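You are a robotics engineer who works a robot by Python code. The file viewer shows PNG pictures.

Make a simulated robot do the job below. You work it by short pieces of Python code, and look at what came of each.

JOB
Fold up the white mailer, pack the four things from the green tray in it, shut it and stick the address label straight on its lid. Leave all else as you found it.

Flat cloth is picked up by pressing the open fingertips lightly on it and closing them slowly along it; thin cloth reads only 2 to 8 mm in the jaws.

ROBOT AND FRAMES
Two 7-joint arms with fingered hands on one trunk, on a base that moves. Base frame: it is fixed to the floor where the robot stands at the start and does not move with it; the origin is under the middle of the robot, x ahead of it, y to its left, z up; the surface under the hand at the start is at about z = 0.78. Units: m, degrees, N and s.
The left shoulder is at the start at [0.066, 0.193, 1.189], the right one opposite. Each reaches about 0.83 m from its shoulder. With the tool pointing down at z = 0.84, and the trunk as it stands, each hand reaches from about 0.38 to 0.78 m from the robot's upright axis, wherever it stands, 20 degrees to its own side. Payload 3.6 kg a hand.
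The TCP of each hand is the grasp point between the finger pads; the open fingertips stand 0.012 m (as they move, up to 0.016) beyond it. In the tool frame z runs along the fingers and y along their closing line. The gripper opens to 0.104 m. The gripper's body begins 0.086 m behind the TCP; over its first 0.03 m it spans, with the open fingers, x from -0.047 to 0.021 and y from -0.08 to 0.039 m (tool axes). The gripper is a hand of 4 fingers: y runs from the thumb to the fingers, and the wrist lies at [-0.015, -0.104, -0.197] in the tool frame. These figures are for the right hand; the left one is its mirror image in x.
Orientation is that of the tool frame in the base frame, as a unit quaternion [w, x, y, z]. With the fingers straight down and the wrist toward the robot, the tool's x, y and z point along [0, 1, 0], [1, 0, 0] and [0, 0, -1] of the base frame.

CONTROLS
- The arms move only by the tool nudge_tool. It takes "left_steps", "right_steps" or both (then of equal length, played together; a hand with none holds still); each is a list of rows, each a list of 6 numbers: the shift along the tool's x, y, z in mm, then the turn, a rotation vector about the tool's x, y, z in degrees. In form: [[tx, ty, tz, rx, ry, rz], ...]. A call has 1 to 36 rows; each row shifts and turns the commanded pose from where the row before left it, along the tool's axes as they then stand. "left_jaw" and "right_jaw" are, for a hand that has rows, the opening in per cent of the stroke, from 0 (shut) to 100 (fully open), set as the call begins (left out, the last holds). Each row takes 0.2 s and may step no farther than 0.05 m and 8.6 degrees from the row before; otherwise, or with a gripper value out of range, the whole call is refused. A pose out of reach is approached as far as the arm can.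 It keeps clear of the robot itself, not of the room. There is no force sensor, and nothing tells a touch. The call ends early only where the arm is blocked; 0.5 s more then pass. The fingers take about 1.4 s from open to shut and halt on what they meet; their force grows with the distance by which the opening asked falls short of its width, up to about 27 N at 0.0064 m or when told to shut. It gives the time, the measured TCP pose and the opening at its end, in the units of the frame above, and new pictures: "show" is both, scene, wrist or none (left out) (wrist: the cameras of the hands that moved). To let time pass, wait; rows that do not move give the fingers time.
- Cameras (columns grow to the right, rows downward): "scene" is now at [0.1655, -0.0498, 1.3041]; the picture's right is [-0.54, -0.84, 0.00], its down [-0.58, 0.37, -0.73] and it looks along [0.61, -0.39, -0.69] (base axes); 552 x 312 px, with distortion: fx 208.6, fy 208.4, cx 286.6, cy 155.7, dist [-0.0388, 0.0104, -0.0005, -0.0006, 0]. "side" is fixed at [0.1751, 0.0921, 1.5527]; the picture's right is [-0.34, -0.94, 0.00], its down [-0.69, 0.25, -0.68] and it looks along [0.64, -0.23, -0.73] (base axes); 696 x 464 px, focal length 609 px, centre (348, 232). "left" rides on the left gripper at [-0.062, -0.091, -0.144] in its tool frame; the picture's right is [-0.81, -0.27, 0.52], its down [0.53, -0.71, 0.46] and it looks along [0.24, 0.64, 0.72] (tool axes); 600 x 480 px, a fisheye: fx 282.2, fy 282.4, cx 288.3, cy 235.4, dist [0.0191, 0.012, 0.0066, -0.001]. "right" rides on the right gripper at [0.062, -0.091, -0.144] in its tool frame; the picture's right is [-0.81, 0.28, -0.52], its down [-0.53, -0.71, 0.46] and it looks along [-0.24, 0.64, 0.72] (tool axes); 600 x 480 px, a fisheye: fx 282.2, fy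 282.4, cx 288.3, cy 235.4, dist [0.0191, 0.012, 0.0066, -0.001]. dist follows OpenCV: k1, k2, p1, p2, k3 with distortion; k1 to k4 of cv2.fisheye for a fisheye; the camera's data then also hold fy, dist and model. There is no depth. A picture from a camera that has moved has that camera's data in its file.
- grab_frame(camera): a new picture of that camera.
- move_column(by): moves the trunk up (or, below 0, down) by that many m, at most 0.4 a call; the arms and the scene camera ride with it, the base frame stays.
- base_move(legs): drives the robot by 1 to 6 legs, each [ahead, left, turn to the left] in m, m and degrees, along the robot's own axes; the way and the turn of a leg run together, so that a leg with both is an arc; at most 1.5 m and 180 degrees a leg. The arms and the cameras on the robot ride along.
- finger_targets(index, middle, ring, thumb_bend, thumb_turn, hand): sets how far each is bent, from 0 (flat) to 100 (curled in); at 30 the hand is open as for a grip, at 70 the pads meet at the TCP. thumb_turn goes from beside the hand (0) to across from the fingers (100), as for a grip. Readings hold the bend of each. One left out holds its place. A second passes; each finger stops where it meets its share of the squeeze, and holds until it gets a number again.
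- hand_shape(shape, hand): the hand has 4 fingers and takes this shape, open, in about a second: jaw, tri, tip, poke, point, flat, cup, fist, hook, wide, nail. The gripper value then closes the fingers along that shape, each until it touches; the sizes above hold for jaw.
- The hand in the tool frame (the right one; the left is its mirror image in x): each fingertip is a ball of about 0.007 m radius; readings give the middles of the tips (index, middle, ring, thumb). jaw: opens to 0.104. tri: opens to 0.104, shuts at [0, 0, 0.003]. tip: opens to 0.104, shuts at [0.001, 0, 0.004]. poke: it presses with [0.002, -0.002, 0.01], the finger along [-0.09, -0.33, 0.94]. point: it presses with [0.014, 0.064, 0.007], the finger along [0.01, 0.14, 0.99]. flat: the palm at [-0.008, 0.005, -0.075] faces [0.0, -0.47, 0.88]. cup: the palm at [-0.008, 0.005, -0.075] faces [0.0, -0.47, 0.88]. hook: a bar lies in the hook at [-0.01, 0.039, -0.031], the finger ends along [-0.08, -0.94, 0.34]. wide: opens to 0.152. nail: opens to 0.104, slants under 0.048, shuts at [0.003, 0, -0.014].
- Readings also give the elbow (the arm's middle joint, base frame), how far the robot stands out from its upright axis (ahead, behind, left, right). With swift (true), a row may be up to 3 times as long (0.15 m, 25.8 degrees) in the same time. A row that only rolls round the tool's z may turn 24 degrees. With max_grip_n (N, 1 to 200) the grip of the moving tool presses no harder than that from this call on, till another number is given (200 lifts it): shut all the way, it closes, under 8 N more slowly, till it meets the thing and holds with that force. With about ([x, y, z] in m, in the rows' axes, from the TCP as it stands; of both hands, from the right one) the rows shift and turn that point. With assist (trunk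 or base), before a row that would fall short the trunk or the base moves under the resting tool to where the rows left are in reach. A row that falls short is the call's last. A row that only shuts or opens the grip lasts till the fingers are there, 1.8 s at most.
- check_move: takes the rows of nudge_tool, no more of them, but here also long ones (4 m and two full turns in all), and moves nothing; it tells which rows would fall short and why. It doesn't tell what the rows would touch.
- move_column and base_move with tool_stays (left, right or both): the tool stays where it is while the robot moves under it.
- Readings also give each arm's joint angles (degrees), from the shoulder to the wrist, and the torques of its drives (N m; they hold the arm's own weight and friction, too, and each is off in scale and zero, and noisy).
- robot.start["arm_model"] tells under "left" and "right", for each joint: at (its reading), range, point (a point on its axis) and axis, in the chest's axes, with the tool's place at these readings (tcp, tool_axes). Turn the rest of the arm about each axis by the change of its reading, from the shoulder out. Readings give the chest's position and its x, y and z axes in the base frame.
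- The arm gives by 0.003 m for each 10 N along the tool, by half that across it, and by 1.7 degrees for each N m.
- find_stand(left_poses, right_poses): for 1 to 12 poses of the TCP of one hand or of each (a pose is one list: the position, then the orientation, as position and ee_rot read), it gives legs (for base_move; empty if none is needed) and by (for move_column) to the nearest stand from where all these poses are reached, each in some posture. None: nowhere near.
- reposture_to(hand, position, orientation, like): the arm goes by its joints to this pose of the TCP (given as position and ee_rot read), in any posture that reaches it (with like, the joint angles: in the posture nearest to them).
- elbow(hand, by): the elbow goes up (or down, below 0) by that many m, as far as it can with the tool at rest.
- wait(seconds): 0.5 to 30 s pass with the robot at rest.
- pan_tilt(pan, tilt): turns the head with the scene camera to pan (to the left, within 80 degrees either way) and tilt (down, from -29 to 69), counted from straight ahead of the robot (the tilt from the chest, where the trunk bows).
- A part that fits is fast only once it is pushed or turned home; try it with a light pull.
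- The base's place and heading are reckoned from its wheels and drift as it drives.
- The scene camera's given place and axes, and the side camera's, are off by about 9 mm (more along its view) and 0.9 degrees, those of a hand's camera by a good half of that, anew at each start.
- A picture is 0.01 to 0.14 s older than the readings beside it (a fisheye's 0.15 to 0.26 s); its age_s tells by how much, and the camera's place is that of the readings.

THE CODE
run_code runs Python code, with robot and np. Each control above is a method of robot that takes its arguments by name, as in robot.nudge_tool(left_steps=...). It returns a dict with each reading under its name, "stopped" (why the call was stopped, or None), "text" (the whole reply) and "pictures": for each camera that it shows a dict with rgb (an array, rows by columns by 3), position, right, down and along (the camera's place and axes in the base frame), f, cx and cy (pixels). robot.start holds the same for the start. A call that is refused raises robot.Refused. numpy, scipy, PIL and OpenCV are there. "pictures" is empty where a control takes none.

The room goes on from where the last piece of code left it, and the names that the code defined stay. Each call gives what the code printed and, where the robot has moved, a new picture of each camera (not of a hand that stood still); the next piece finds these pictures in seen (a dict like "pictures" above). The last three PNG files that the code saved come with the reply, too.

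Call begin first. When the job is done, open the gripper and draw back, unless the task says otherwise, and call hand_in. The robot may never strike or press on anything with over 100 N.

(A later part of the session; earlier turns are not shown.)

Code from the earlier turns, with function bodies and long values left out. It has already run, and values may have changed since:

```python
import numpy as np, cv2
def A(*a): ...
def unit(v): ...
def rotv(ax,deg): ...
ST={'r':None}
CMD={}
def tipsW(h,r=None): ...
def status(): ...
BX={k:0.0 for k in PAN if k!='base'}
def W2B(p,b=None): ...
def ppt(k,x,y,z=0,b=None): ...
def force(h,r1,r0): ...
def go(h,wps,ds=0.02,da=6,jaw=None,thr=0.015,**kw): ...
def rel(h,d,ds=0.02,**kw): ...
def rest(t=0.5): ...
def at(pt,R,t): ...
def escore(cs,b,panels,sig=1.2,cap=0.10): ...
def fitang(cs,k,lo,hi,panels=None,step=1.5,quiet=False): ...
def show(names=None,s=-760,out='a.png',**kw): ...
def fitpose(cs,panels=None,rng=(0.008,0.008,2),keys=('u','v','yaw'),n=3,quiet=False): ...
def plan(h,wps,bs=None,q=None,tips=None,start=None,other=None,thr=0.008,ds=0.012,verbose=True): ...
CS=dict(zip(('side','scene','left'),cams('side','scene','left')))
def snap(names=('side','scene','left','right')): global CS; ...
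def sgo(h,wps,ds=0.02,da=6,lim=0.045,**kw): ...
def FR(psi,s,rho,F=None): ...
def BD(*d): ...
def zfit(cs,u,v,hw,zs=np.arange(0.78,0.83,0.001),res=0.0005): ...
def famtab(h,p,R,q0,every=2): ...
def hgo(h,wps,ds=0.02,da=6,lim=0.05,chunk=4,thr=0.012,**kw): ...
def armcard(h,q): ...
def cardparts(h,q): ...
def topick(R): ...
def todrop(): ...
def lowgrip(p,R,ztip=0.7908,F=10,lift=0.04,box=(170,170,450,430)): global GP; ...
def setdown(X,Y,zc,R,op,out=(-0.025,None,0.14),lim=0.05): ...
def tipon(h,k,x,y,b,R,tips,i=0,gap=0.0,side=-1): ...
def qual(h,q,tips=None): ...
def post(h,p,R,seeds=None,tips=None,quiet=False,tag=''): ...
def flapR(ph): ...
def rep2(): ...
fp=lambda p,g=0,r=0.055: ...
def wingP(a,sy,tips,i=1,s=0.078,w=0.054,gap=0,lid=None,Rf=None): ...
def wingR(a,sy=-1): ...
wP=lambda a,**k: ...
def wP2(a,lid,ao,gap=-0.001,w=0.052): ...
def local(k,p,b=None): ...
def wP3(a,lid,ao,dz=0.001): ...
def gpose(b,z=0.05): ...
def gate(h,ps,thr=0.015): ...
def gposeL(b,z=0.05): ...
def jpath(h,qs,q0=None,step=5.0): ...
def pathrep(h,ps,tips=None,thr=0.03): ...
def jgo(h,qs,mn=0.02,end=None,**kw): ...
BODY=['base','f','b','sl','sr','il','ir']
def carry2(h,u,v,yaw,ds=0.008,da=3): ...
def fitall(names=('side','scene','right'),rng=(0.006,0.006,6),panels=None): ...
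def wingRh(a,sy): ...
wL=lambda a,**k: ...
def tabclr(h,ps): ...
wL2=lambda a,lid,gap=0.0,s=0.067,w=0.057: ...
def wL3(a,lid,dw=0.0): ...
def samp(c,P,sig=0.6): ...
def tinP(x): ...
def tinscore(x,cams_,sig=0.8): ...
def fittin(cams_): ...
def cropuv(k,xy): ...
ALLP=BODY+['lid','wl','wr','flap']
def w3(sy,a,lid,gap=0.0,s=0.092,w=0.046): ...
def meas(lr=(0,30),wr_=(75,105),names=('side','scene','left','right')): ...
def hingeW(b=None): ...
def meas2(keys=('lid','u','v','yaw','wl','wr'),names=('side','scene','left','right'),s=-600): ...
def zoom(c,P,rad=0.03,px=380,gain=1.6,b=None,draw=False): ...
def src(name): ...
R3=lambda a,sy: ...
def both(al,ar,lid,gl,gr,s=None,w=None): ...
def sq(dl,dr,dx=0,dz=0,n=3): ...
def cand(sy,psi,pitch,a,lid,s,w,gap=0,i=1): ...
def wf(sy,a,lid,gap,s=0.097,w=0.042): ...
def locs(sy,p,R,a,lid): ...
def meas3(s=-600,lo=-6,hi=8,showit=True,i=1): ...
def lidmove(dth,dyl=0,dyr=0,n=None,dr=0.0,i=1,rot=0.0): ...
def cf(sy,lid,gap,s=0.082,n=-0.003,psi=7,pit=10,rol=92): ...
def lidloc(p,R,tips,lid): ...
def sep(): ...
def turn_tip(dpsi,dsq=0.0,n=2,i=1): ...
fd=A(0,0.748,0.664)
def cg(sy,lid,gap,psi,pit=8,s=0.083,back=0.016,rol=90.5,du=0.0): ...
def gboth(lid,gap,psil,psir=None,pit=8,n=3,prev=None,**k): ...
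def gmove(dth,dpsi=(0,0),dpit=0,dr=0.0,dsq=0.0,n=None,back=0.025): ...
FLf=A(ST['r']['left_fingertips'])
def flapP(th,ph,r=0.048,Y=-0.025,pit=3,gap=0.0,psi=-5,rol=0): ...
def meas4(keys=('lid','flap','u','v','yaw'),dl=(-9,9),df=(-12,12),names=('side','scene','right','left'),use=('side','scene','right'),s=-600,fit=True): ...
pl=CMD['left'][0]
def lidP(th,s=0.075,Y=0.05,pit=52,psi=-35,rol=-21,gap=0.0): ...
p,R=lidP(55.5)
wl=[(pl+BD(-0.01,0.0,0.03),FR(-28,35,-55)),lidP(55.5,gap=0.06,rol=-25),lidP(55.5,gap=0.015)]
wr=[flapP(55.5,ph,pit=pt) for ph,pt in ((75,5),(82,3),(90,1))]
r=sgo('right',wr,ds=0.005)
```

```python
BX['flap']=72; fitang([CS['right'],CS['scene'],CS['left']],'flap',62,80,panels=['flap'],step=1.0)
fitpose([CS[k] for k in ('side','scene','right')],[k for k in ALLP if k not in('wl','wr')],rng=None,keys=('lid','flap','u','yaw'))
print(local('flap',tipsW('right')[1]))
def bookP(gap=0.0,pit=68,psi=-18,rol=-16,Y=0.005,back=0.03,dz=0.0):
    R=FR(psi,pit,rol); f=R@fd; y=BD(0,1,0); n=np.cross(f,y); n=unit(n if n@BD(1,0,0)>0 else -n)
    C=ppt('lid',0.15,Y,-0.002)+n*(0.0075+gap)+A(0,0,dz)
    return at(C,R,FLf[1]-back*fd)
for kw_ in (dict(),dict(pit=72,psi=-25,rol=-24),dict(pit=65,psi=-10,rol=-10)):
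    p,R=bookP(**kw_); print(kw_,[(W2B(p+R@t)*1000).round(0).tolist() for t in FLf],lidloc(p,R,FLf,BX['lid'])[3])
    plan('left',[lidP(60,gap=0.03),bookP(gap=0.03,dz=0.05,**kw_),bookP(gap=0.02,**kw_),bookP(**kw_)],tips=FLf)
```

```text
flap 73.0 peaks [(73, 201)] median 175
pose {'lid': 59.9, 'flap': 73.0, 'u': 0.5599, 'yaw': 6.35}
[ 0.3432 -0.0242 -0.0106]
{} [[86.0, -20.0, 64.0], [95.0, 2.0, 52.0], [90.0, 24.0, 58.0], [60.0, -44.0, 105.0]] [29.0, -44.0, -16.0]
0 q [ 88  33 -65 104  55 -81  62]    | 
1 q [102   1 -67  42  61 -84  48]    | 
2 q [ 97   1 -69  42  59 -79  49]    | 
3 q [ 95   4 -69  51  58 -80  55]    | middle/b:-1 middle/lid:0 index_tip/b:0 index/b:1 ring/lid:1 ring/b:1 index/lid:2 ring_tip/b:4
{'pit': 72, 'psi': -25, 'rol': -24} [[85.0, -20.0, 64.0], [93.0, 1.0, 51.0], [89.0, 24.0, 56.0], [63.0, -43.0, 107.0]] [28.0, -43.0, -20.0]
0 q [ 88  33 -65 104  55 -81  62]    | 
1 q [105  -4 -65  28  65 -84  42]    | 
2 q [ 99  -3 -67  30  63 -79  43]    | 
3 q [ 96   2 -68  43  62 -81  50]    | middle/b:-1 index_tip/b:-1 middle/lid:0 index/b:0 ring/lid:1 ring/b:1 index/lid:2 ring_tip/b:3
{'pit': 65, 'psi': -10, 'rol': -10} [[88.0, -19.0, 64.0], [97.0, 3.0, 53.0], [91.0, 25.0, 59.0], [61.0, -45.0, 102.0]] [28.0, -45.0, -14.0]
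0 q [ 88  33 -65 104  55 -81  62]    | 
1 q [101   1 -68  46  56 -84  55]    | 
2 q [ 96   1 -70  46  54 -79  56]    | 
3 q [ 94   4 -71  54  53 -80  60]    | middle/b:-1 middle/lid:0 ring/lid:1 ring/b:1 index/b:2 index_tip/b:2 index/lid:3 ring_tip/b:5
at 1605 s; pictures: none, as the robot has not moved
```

```python
kb=dict(pit=65,psi=-20,rol=-18,Y=0.012)
wl=[(CMD['left'][0]+A(0,0,0.02),None),bookP(gap=0.012,dz=0.045,**kb),bookP(gap=0.014,**kb)]
plan('left',wl,tips=FLf)
r=go('left',wl,ds=0.01); print(r['stopped']); rest(); status()
meas4(keys=('lid','flap','u','yaw'),dl=(-8,4),df=(-6,6),use=('scene','right','left'))
r=go('left',[bookP(gap=0.0,**kb)],ds=0.004); rest(); status()
```

```text
0 q [ 87  34 -66 109  54 -82  65]    | middle_tip/lid:8
1 q [ 97   8 -67  58  58 -83  56]    | 
2 q [ 94   7 -69  54  56 -78  54]    | 
None
left T [ 0.5595 -0.234   0.8685] q [ 94   7 -68  54  56 -79  54] el [0.345 0.012 1.094] err [-2.7  0.2 -0.4] [ 0.3  0.3 -0.3] w 0.096 
right T [ 0.4058 -0.2654  0.8284] q [ 27  34 -51 119 -51 -50  76] el [-0.001 -0.492  0.927] err [-1.2 -0.7  0.8] [-0.3 -0.1 -0.1] w 0.0961 wallR:0.062(upper)
pose {'lid': 59.9, 'flap': 66.44, 'u': 0.5599, 'yaw': 6.14}
Ltip lid [ 0.1153  0.0082 -0.0007] Rtip flap [ 0.343  -0.0238 -0.0058] flaptip [-0.1064 -0.      0.1137] rim [-0.0797 -0.      0.0748]
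left T [ 0.5489 -0.2361  0.8629] q [ 92   8 -68  58  55 -79  57] el [0.339 0.022 1.086] err [-0.6 -0.5 -0.4] [ 0.2  0.3 -0. ] w 0.096 
right T [ 0.406  -0.2654  0.8285] q [ 27  34 -51 119 -50 -50  76] el [-0.002 -0.494  0.93 ] err [-1.1 -0.7  0.9] [-0.3 -0.   0. ] w 0.0961 wallR:0.062(upper)
at 1612 s; pictures: scene, left, side, a.png
```

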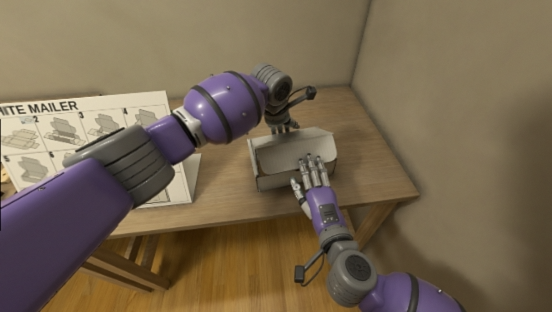

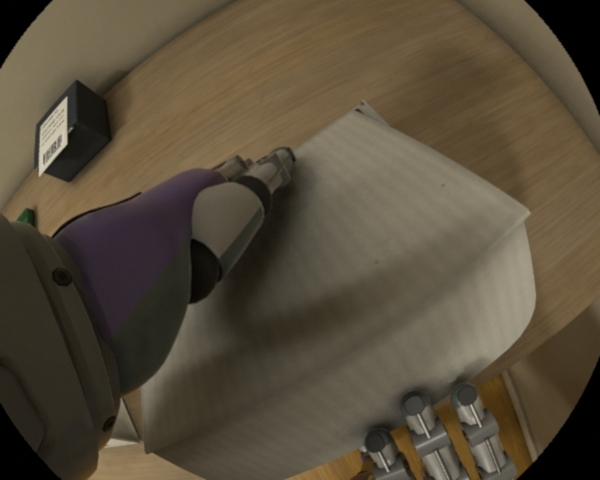

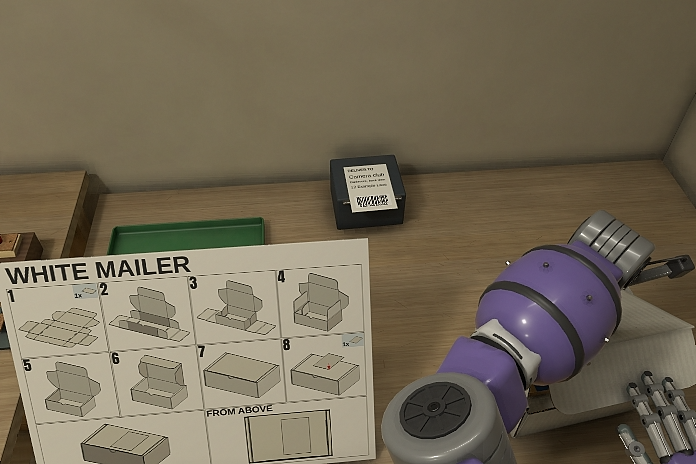

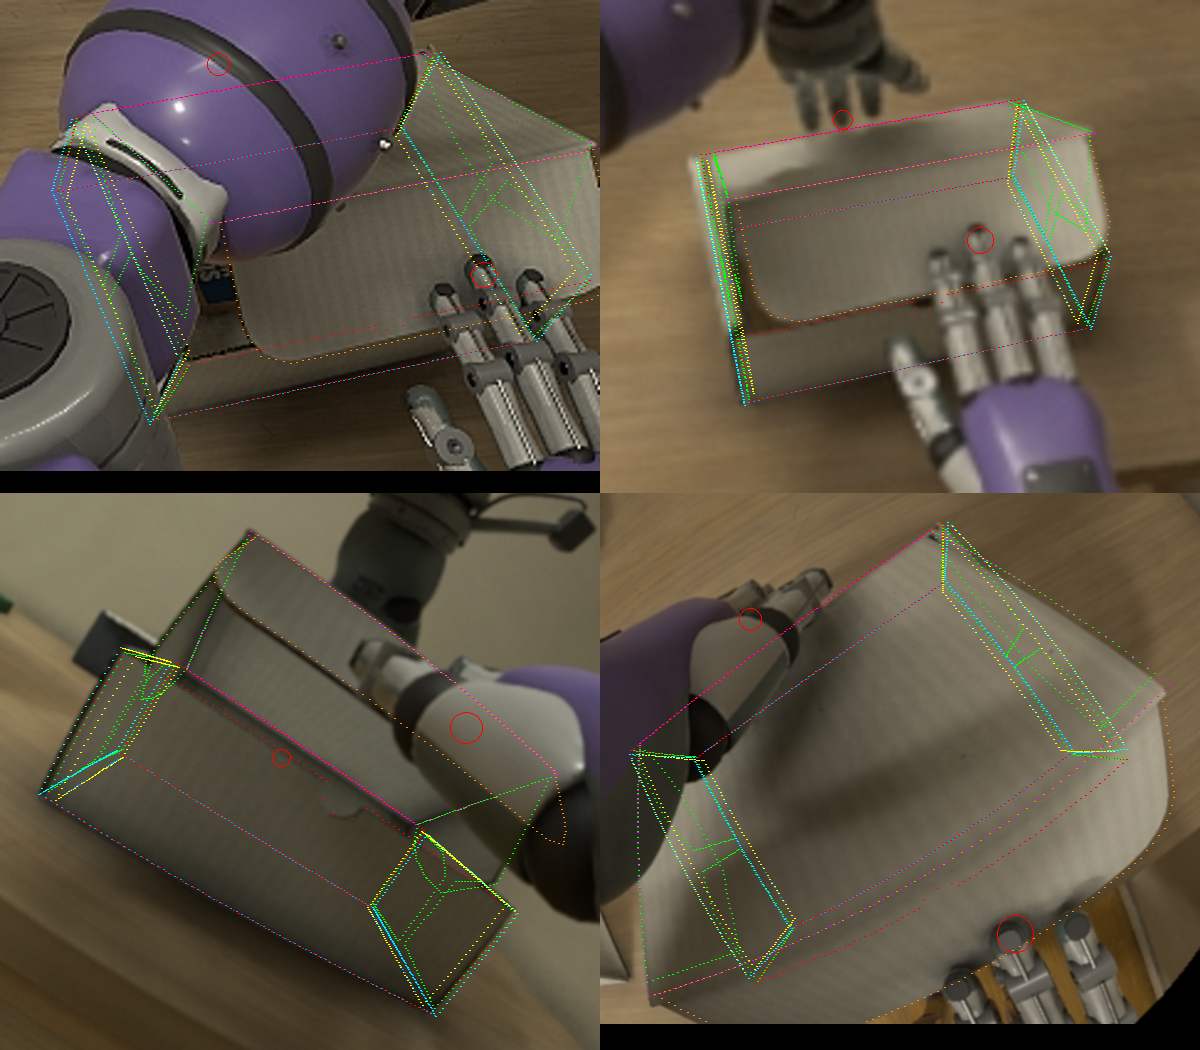

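```python
print(W2B(tipsW('right')[1]), [W2B(ppt('flap',0.343,-0.025,-0.0097,{**BX,'lid':a,'flap':b})).round(4) for a,b in ((58,78),(57,90),(57,104),(66,104))])
R0=rest()
wr=[flapP(th,ph,pit=pt) for th,ph,pt in ((58,80,1),(57,92,0))]
r=sgo('right',wr,ds=0.004); print(r['stopped']); rest(); status()
def meas5(dl=(-4,8),df=(-12,6),use=('scene','right','left')):
    snap(); U=[CS[k] for k in use]
    fitpose([CS[k] for k in ('scene','right','side')],BODY,rng=None,keys=('u','yaw'))
    sc=sorted(((escore(U,{**BX,'lid':a,'flap':b},['lid','flap'],1.3),a,b) for a in np.arange(BX['lid']+dl[0],BX['lid']+dl[1]+.1,1) for b in np.arange(BX['flap']+df[0],BX['flap']+df[1]+.1,2)),reverse=True)
    t=tipsW('right')[1]
    sc2=[s for s in sc if -0.013<local('flap',t,{**BX,'lid':s[1],'flap':s[2]})[2]<-0.004]
    print(np.round(sc[:2],1).tolist(),np.round(sc2[:2],1).tolist()); BX['lid'],BX['flap']=map(float,(sc2 or sc)[0][1:])
    print('Rtip flap',local('flap',t),'B',W2B(t).round(4),'flaptip',W2B(ppt('flap',0.366,0,-0.0027)).round(4),'rim',W2B(ppt('f',-0.1495,0,0)).round(4))
    show(s=-600,pts=np.vstack([tipsW('left')[1:2],tipsW('right')[1:2]]))
BX['lid']=58;BX['flap']=88; meas5(); print(force('left',ST['r'],R0).round(1),force('right',ST['r'],R0).round(1))
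```

```text
[-0.0894 -0.0232  0.1294] [array([-0.085 , -0.025 ,  0.1293]), array([-0.0778, -0.025 ,  0.1241]), array([-0.0685, -0.025 ,  0.1165]), array([-0.0731, -0.025 ,  0.0933])]
None
left T [ 0.5494 -0.2361  0.8636] q [ 92   8 -68  58  55 -79  57] el [0.34  0.021 1.086] err [-0.1 -0.6  0.3] [0.3 0.  0.1] w 0.0962 
right T [ 0.4191 -0.2641  0.8222] q [ 27  32 -50 115 -53 -47  79] el [ 0.008 -0.489  0.927] err [-0.6  0.6  1. ] [ 0.  -0.4 -0.3] w 0.0961 wallR:0.069(upper)
pose {'u': 0.5659, 'yaw': 6.8}
[[354.5, 59.0, 78.0], [352.5, 59.0, 76.0]] [[354.5, 59.0, 78.0], [352.5, 59.0, 76.0]]
Rtip flap [ 0.3449 -0.0239 -0.0069] B [-0.0853 -0.0239  0.1232] flaptip [-0.0971 -0.      0.1052] rim [-0.0797 -0.      0.0748]
[2.2 0.6 1.6] [-3.3 -0.3  2.2]
at 1614 s; pictures: scene, right, side, a.png
```

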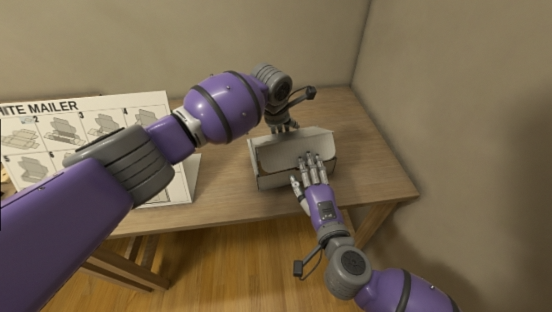

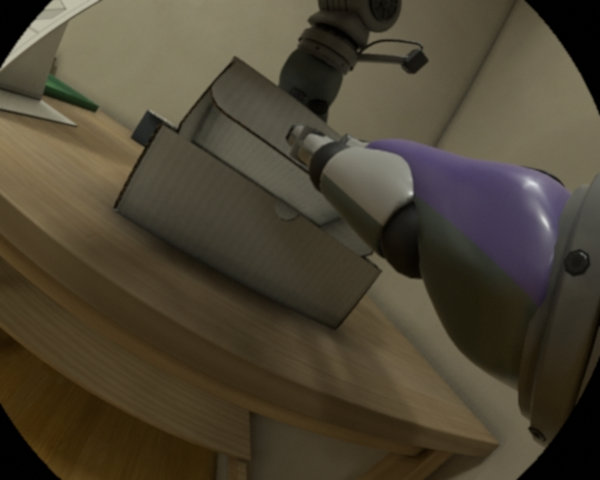

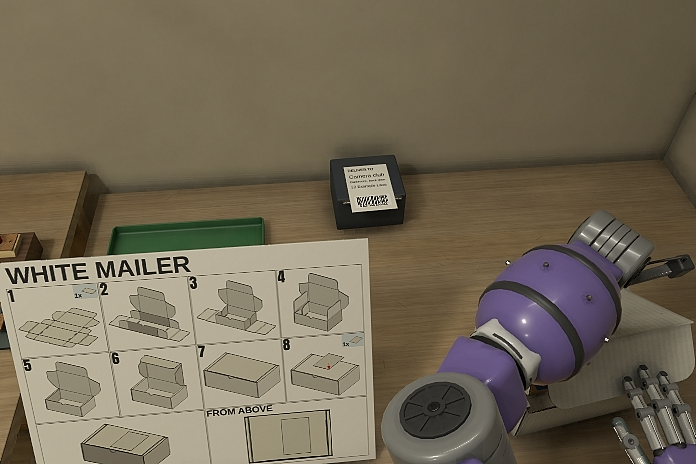

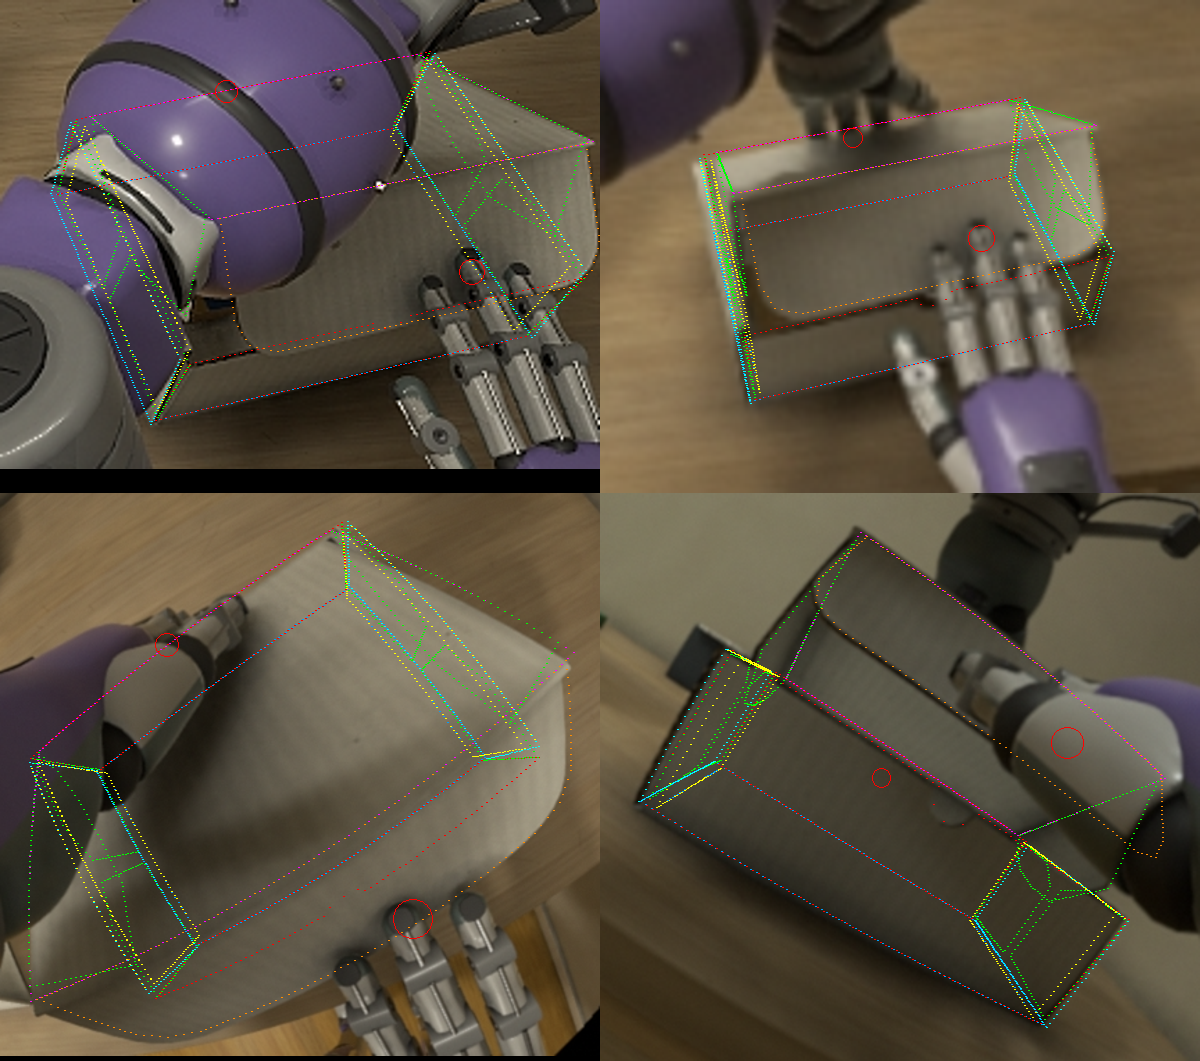

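```python
wr=[flapP(th,ph,pit=pt,r=0.05,gap=0.001) for th,ph,pt in ((58,90,0),(57.5,100,-1))]
r=sgo('right',wr,ds=0.004); print(r['stopped']); rest(); status()
BX['lid']=58;BX['flap']=96; meas5(dl=(-5,6),df=(-14,8)); print(force('left',ST['r'],R0).round(1),force('right',ST['r'],R0).round(1),ST['r']['right_bend'],ST['r']['left_bend'])
```

```text
None
left T [ 0.5506 -0.2352  0.8654] q [ 92   8 -68  58  55 -79  57] el [0.341 0.019 1.085] err [1.1 0.4 2.1] [ 0.4 -0.4  0.1] w 0.0962 
right T [ 0.4293 -0.2665  0.8154] q [ 29  32 -51 111 -56 -45  84] el [ 0.014 -0.485  0.926] err [-1.2 -0.6  2.5] [ 0.1 -0.9 -0.1] w 0.0961 wallR:0.070(upper) table:0.079(palm)
pose {'u': 0.5599, 'yaw': 7.7}
[[364.4, 58.0, 92.0], [363.7, 58.0, 94.0]] [[364.4, 58.0, 92.0], [363.7, 58.0, 94.0]]
Rtip flap [ 0.3403 -0.0262 -0.0046] B [-0.0716 -0.0262  0.1198] flaptip [-0.0835 -0.      0.0969] rim [-0.0797  0.      0.0748]
[4.7 1.6 3.3] [-5.1 -1.2  3.2] [1.0, 0.0, 0.0, 71.0, 0.0] [2.0, 0.0, 0.0, 70.0, 0.0]
at 1616 s; pictures: scene, right, side, a.png
```

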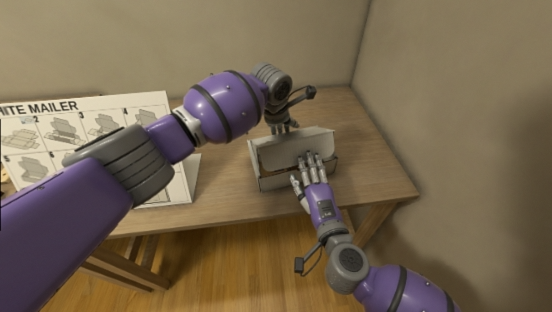

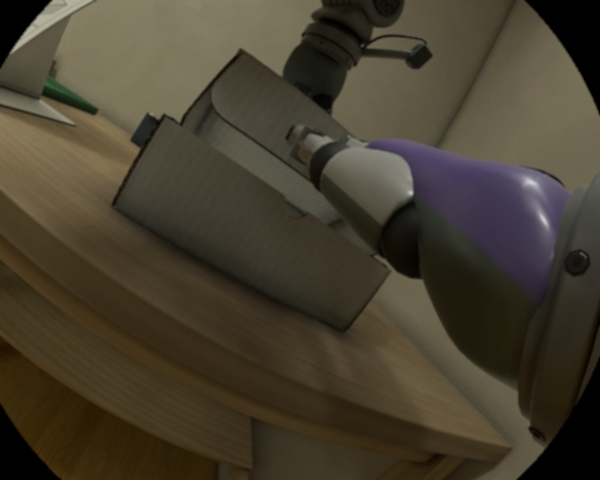

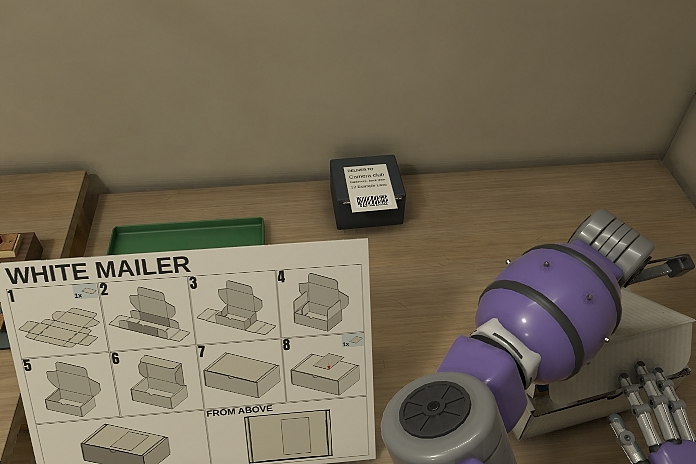

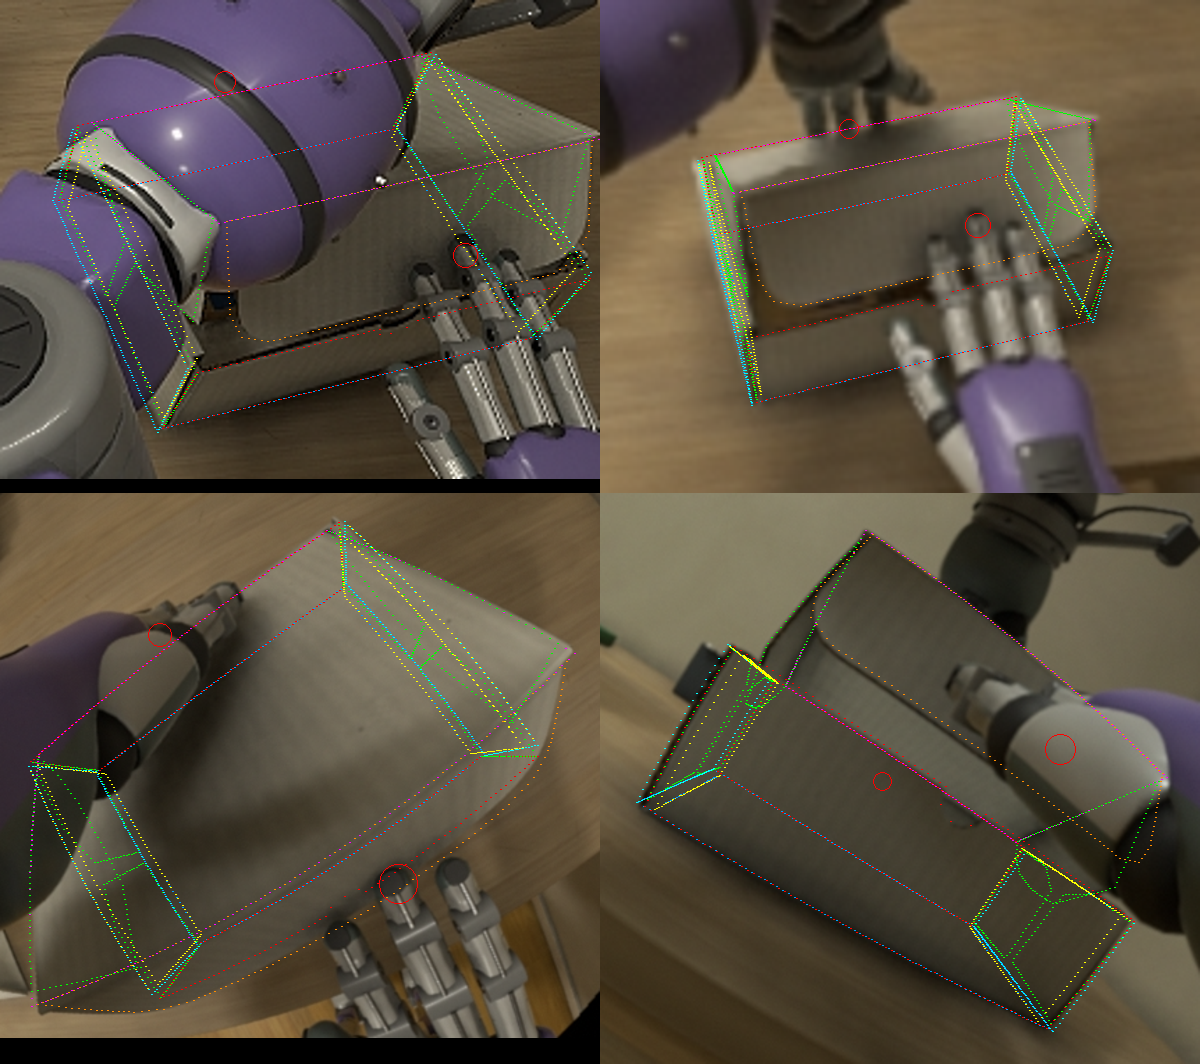

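```python
BX['u']=0.567;BX['yaw']=7.2
r=rel('right',BD(0.009,0,-0.004),ds=0.003); rest(); status()
snap(); U=[CS[k] for k in ('scene','right','side')]
for k in ('scene','right','side','left'):
    sc=sorted(((escore([CS[k]],{**BX,'u':u,'yaw':y},BODY,1.2),u,y) for u in np.arange(0.560,0.576,0.001) for y in np.arange(5,10,0.5)),reverse=True); print(k,np.round(sc[0],4))
def grid_lf(U,lids,flaps):
    sc=sorted(((escore(U,{**BX,'lid':a,'flap':b},['lid','flap'],1.3),a,b) for a in lids for b in flaps),reverse=True); return sc
sc=grid_lf([CS[k] for k in ('scene','right','left','side')],np.arange(52,64,1),np.arange(90,110,2)); print(np.round(sc[:4],1).tolist()); BX['lid'],BX['flap']=map(float,sc[0][1:])
t=tipsW('right')[1]; print('Rtip flap',local('flap',t),'B',W2B(t).round(4),'flaptip',W2B(ppt('flap',0.366,0,-0.0027)).round(4))
show(s=-600,draw=False); print(force('left',ST['r'],R0).round(1),force('right',ST['r'],R0).round(1))
```

```text
left T [ 0.5488 -0.2348  0.8641] q [ 92   8 -68  58  55 -79  57] el [0.338 0.021 1.086] err [-0.8  0.8  0.8] [ 0.2 -0.2  0.1] w 0.0 
right T [ 0.4385 -0.2647  0.8109] q [ 30  31 -51 109 -56 -44  84] el [ 0.016 -0.482  0.922] err [-0.9  0.   2. ] [ 0.1 -0.9 -0.3] w 0.0961 wallR:0.074(upper) table:0.073(palm)
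scene [219.1446   0.563    6.    ]
right [169.8491   0.563    9.    ]
side [183.7549   0.569    9.    ]
left [21.3064  0.562   9.5   ]
[[419.9, 58.0, 100.0], [416.6, 59.0, 100.0], [416.3, 58.0, 98.0], [411.0, 58.0, 104.0]]
Rtip flap [ 0.3421 -0.0228 -0.0062] B [-0.0685 -0.0228  0.1153] flaptip [-0.0749 -0.      0.092 ]
[2.6 1.1 2.7] [-6.3 -1.6  3.7]
at 1618 s; pictures: scene, right, left, side, a.png
```

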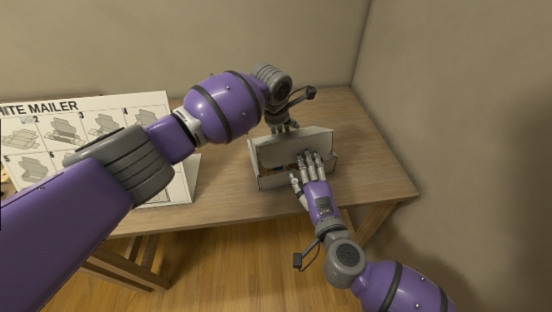

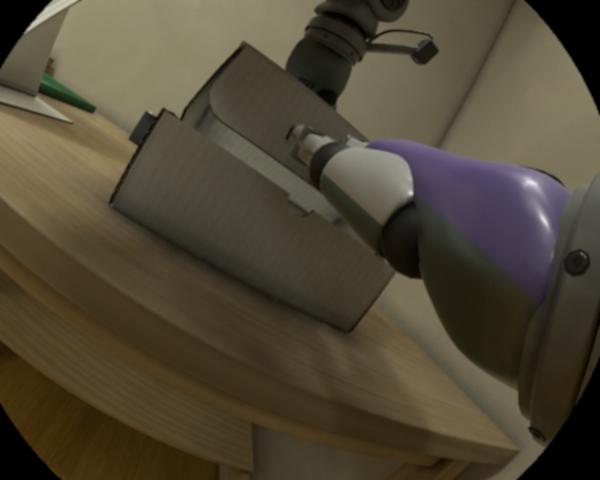

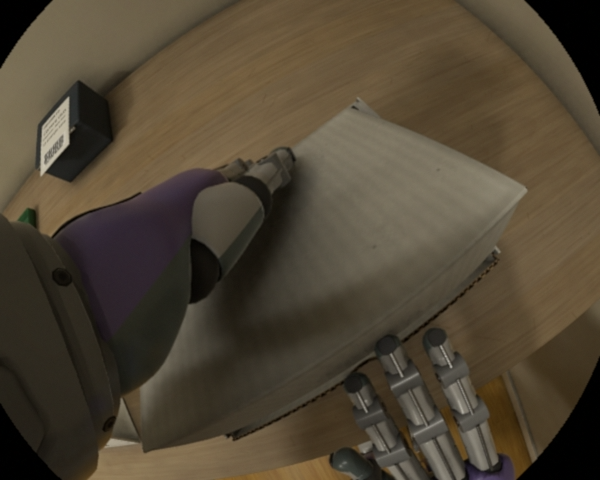

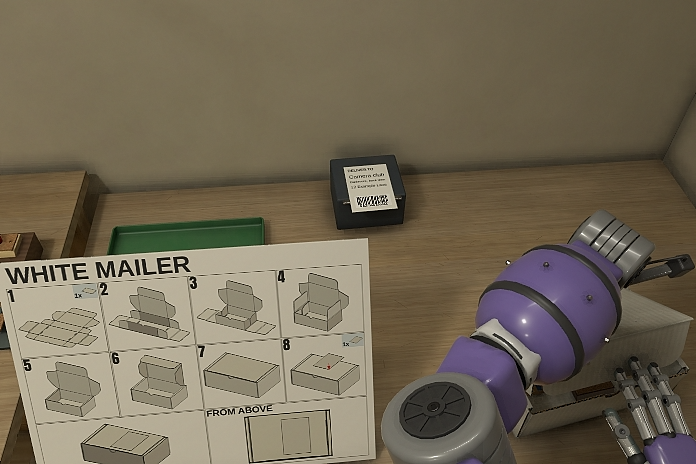

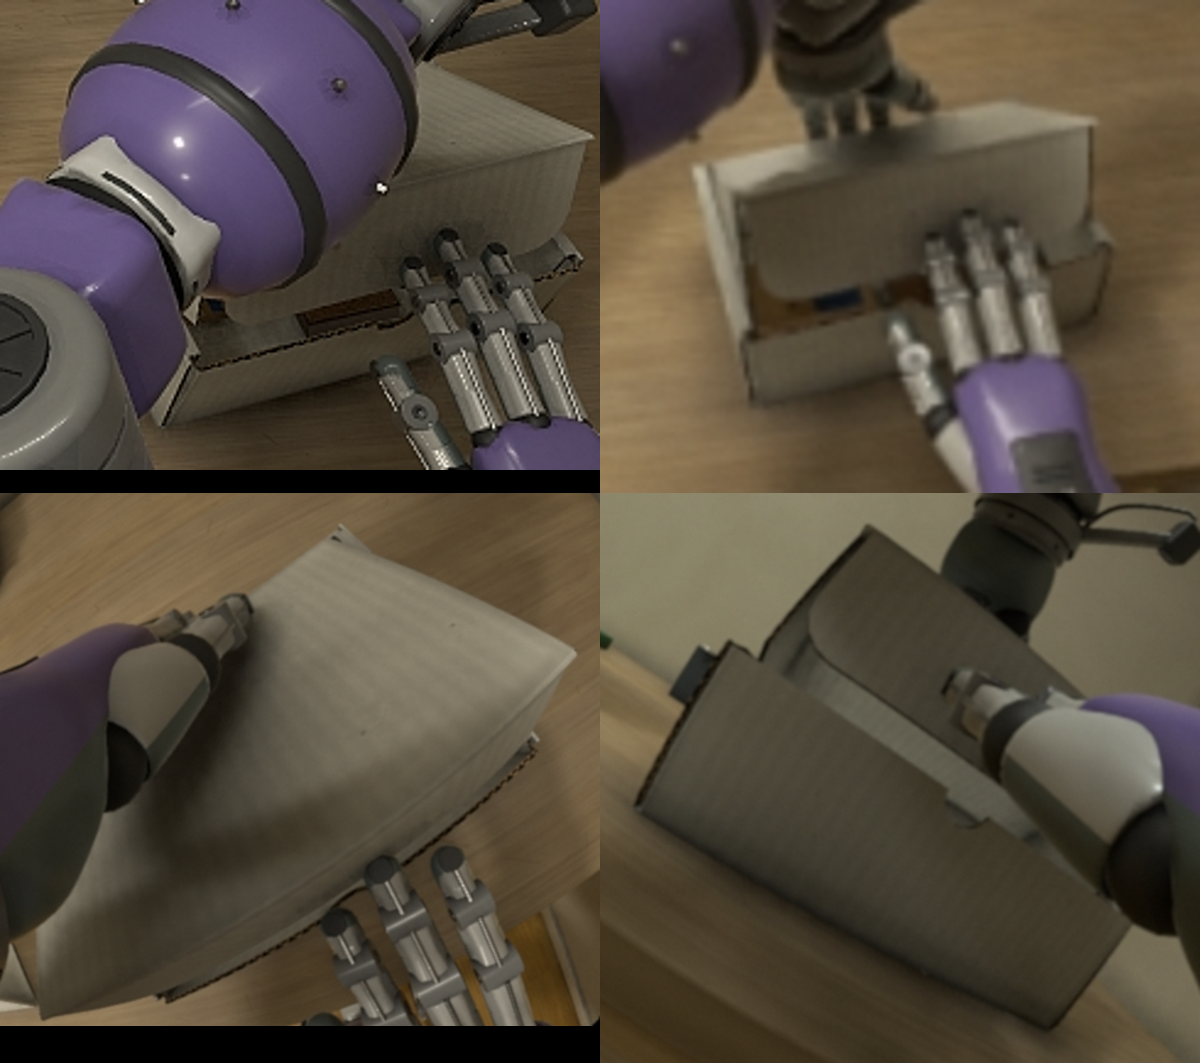

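```python
r=rel('right',BD(0.0,0,-0.016),ds=0.003); rest(); status()
snap()
sc=grid_lf([CS[k] for k in ('scene','right','left','side')],np.arange(56,68,1),np.arange(92,110,2)); print(np.round(sc[:4],1).tolist()); BX['lid'],BX['flap']=map(float,sc[0][1:])
t=tipsW('right')[1]; print('Rtip flap',local('flap',t),'B',W2B(t).round(4),'flaptip',W2B(ppt('flap',0.366,0,-0.0027)).round(4))
show(s=-600,draw=False); print(force('left',ST['r'],R0).round(1),force('right',ST['r'],R0).round(1))
```

```text
left T [ 0.5494 -0.2358  0.8635] q [ 92   8 -68  58  55 -79  57] el [0.338 0.021 1.086] err [-0.1 -0.3  0.2] [ 0.2 -0.2  0.1] w 0.0 
right T [ 0.4393 -0.2657  0.7944] q [ 29  29 -50 106 -61 -42  88] el [ 0.014 -0.474  0.917] err [-0.1 -1.   1.5] [ 0.3 -1.1 -0.1] w 0.0961 table:0.057(palm)
[[448.2, 66.0, 94.0], [433.7, 66.0, 96.0], [433.2, 65.0, 94.0], [429.6, 66.0, 92.0]]
Rtip flap [ 0.3383 -0.0254  0.0015] B [-0.0685 -0.0254  0.0975] flaptip [-0.0827  0.      0.0734]
[3.5 0.4 1.8] [-7.5 -1.5  4.6]
at 1620 s; pictures: scene, right, side, a.png
```

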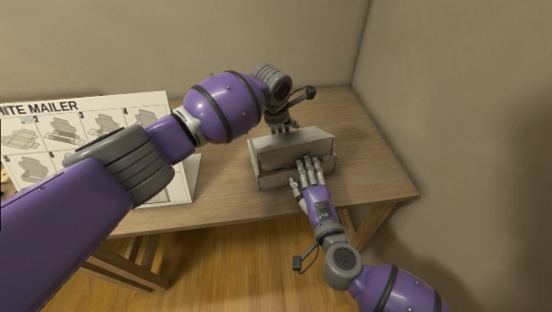

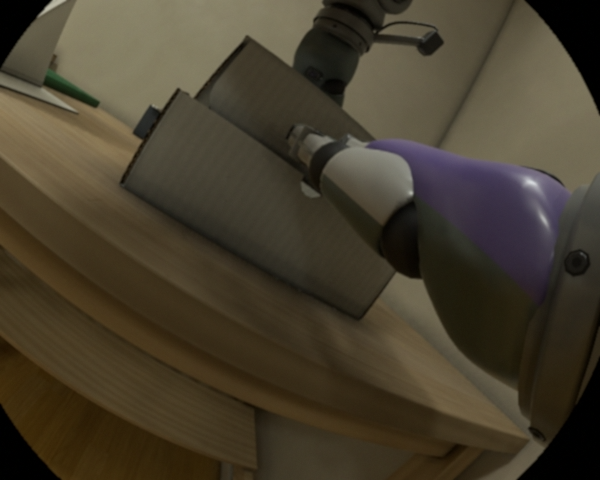

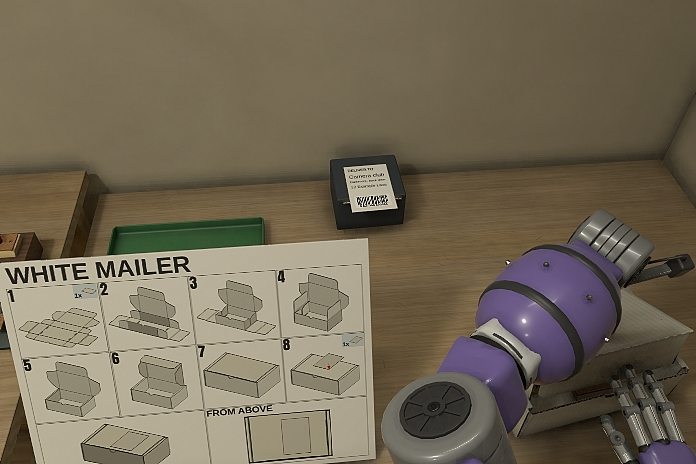

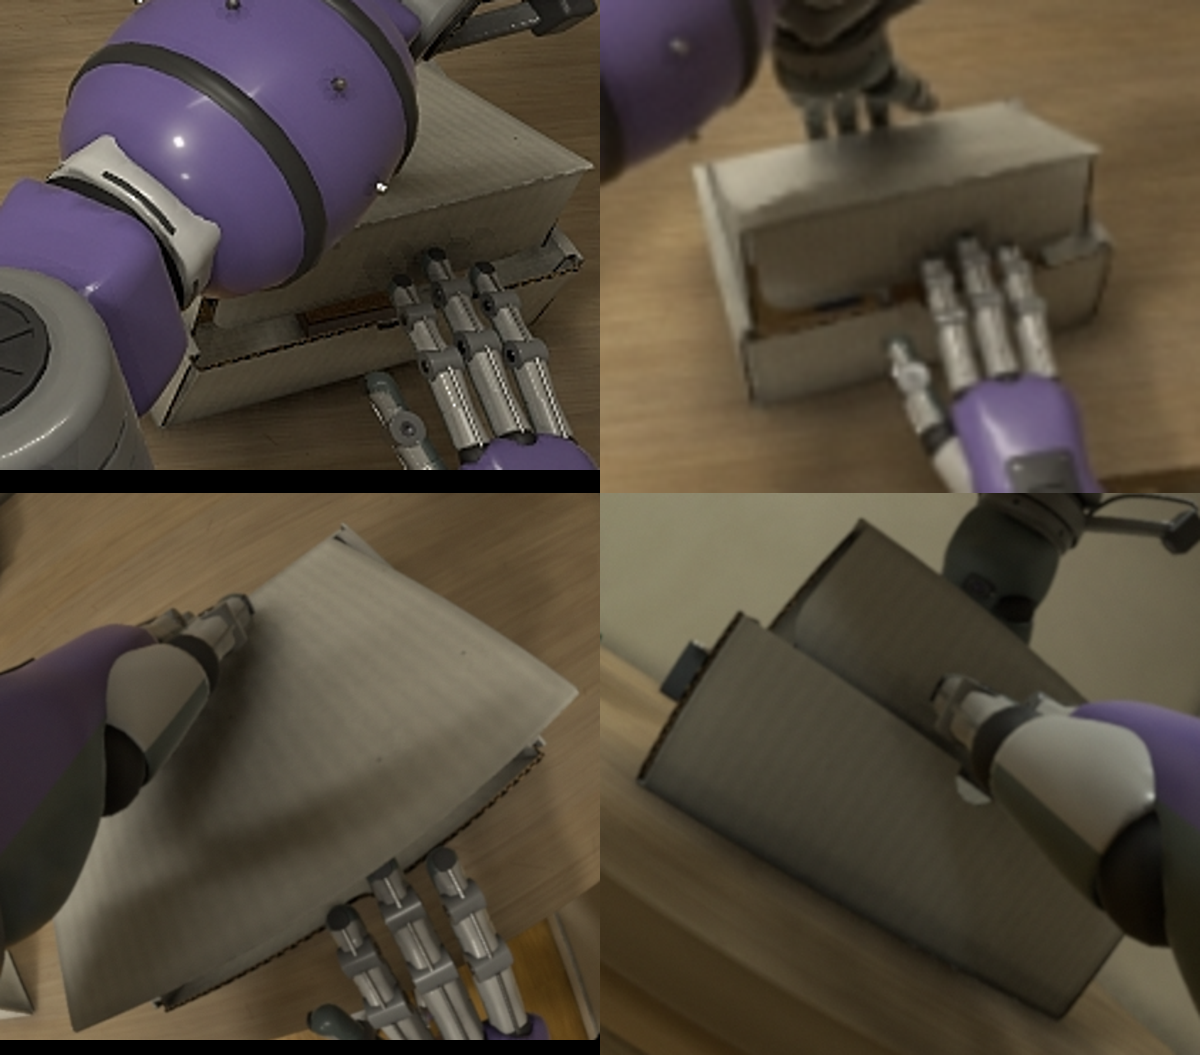

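```python
r=rel('right',BD(-0.004,0,-0.009),ds=0.003); rest(); status()
snap()
sc=grid_lf([CS[k] for k in ('scene','right','left','side')],np.arange(62,74,1),np.arange(92,110,2)); print(np.round(sc[:4],1).tolist()); BX['lid'],BX['flap']=map(float,sc[0][1:])
print(force('left',ST['r'],R0).round(1),force('right',ST['r'],R0).round(1))
show(s=-600,draw=False)
def piv(dp):
    c=CMD['left'][0]+CMD['left'][1]@(FLf[1]-0.03*fd); Q=rotv(BD(0,-1,0),dp); return (c+Q@(CMD['left'][0]-c),Q@CMD['left'][1])
for dp in (10,20,28): 
    p,R=piv(dp); print(dp,lidloc(p,R,np.vstack([FLf,[0.008,0.005,-0.075]]),BX['lid'])[3:])
plan('left',[piv(10),piv(20),piv(28)],tips=FLf)
```

```text
left T [ 0.5513 -0.2358  0.8658] q [ 92   8 -68  59  54 -79  57] el [0.342 0.019 1.087] err [ 1.8 -0.3  2.5] [ 0.1 -0.7  0.2] w 0.0 
right T [ 0.4354 -0.2654  0.7847] q [ 28  29 -50 104 -62 -41  89] el [ 0.011 -0.475  0.918] err [-0.1 -0.2  0.8] [-0.  -0.7 -0.2] w 0.0961 table:0.049(palm)
[[448.3, 67.0, 92.0], [435.1, 67.0, 94.0], [432.2, 66.0, 92.0], [427.8, 66.0, 94.0]]
[5.7 0.6 4.6] [-2.7  0.2  1.3]
10 [[37.0, -36.0, -10.0], [85.0, 22.0, -25.0]]
20 [[38.0, -36.0, -4.0], [87.0, 22.0, -10.0]]
28 [[37.0, -36.0, 1.0], [87.0, 22.0, 2.0]]
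0 q [ 89  12 -73  69  45 -75  66]    | middle/b:-7 index/b:-6 index_tip/b:-5 middle/lid:-5 index/lid:-4 ring/lid:-4 ring/b:-4 thumb_tip/lid:1
1 q [ 87  13 -77  75  33 -72  74]    | middle/b:-6 thumb_tip/lid:-6 index/b:-5 middle/lid:-5 thumb/lid:-4 index/lid:-4 ring/lid:-4 index_tip/b:-3
2 q [ 85  14 -80  78  22 -70  80]    | thumb/lid:-16 palm/lid:-8 thumb_tip/lid:-7 palm/flap:-6 middle/lid:-6 middle/b:-6 index/b:-4 index/lid:-4
at 1622 s; pictures: scene, right, side, a.png
```

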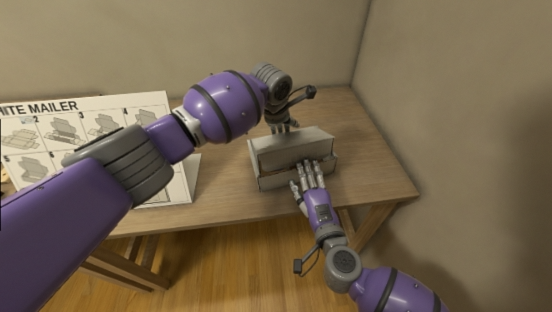

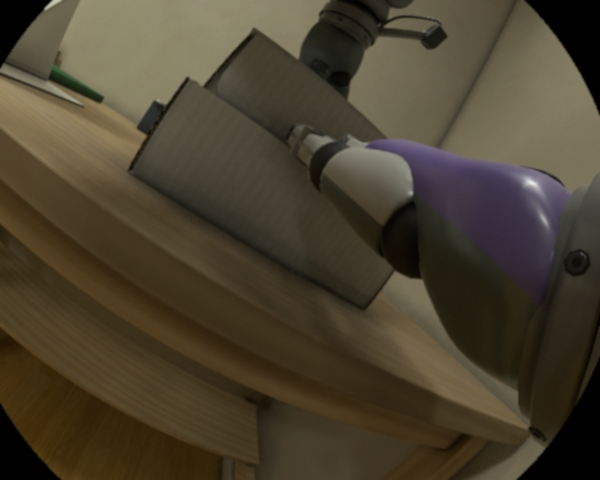

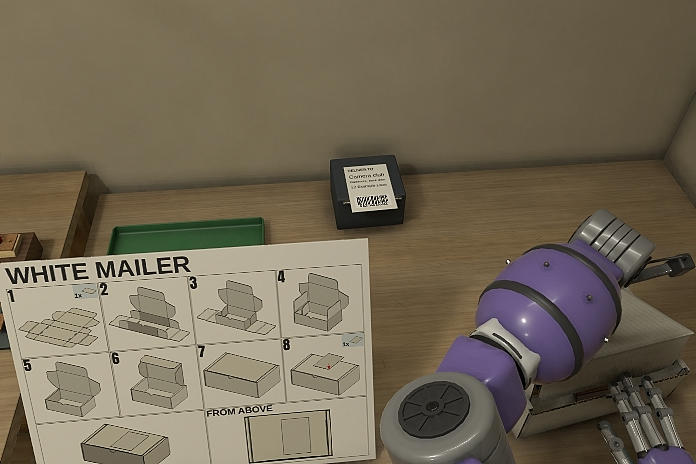

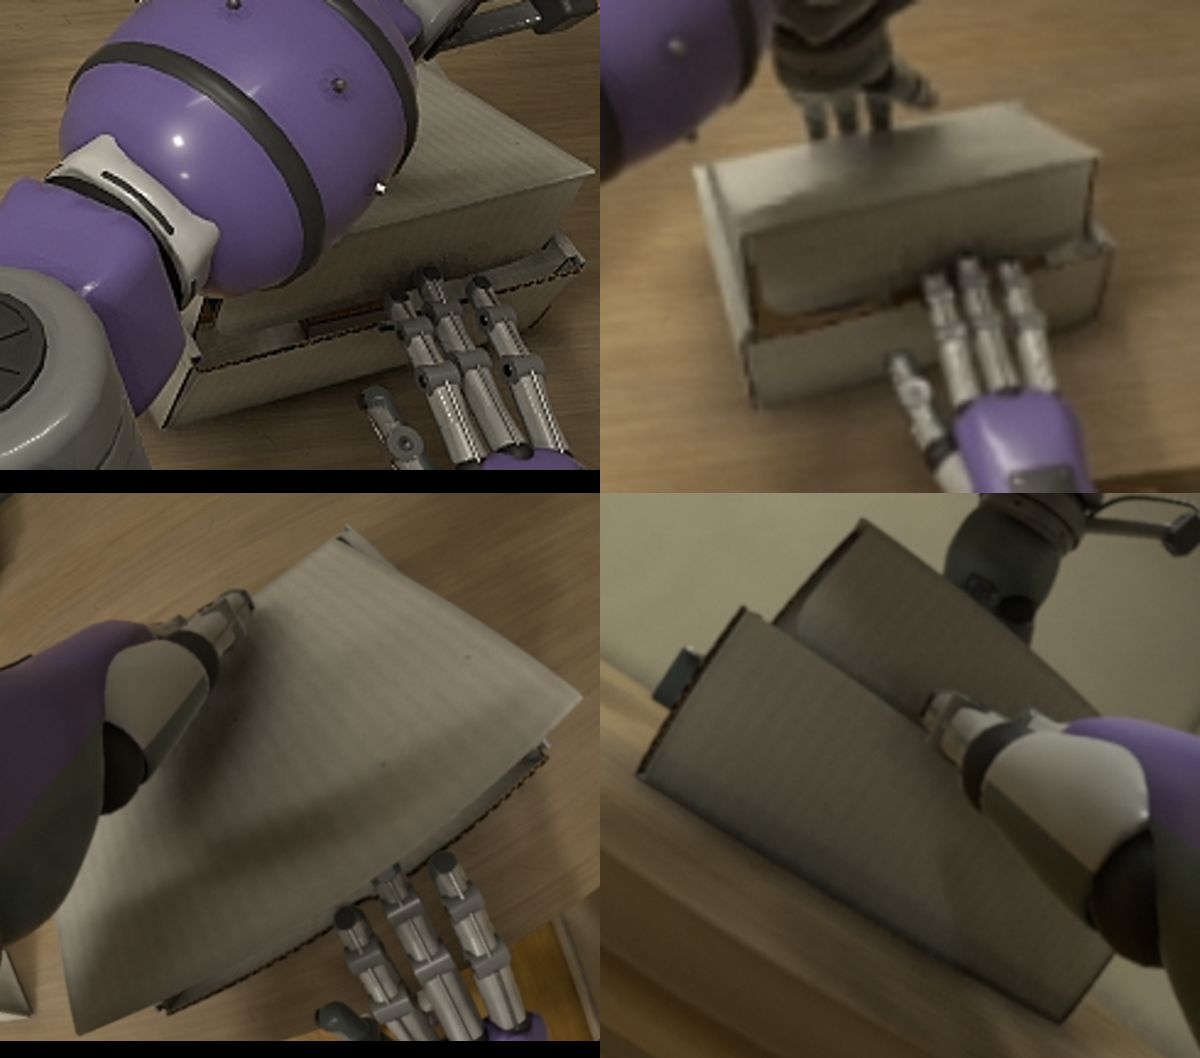

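```python
R1=rest()
r=go('left',[piv(18)],ds=0.006,da=2); print(r['stopped']); rest(); status()
snap()
sc=grid_lf([CS[k] for k in ('scene','right','left','side')],np.arange(64,80,1),np.arange(92,110,2)); print(np.round(sc[:4],1).tolist()); BX['lid'],BX['flap']=map(float,sc[0][1:])
print(force('right',ST['r'],R0).round(1),ST['r']['left_fingertips'])
show(s=-600,draw=False)
```

```text
None
left T [ 0.5538 -0.2357  0.8361] q [ 88  14 -77  75  36 -72  73] el [0.331 0.053 1.059] err [-0.3 -0.7  2. ] [-0.4 -0.3  0.2] w 0.0959 
right T [ 0.4354 -0.2656  0.7843] q [ 28  29 -50 105 -62 -41  89] el [ 0.013 -0.474  0.916] err [-0.1 -0.4  0.4] [ 0.1 -0.7 -0.2] w 0.0961 table:0.048(palm)
[[337.6, 66.0, 92.0], [332.5, 66.0, 94.0], [331.8, 65.0, 94.0], [328.6, 65.0, 96.0]]
[-3.4 -0.7  0.6] [[-0.0122, 0.096, -0.0236], [0.0108, 0.1073, -0.0202], [0.0338, 0.0986, -0.024], [-0.0396, 0.0571, -0.0477]]
at 1625 s; pictures: scene, left, side, a.png
```

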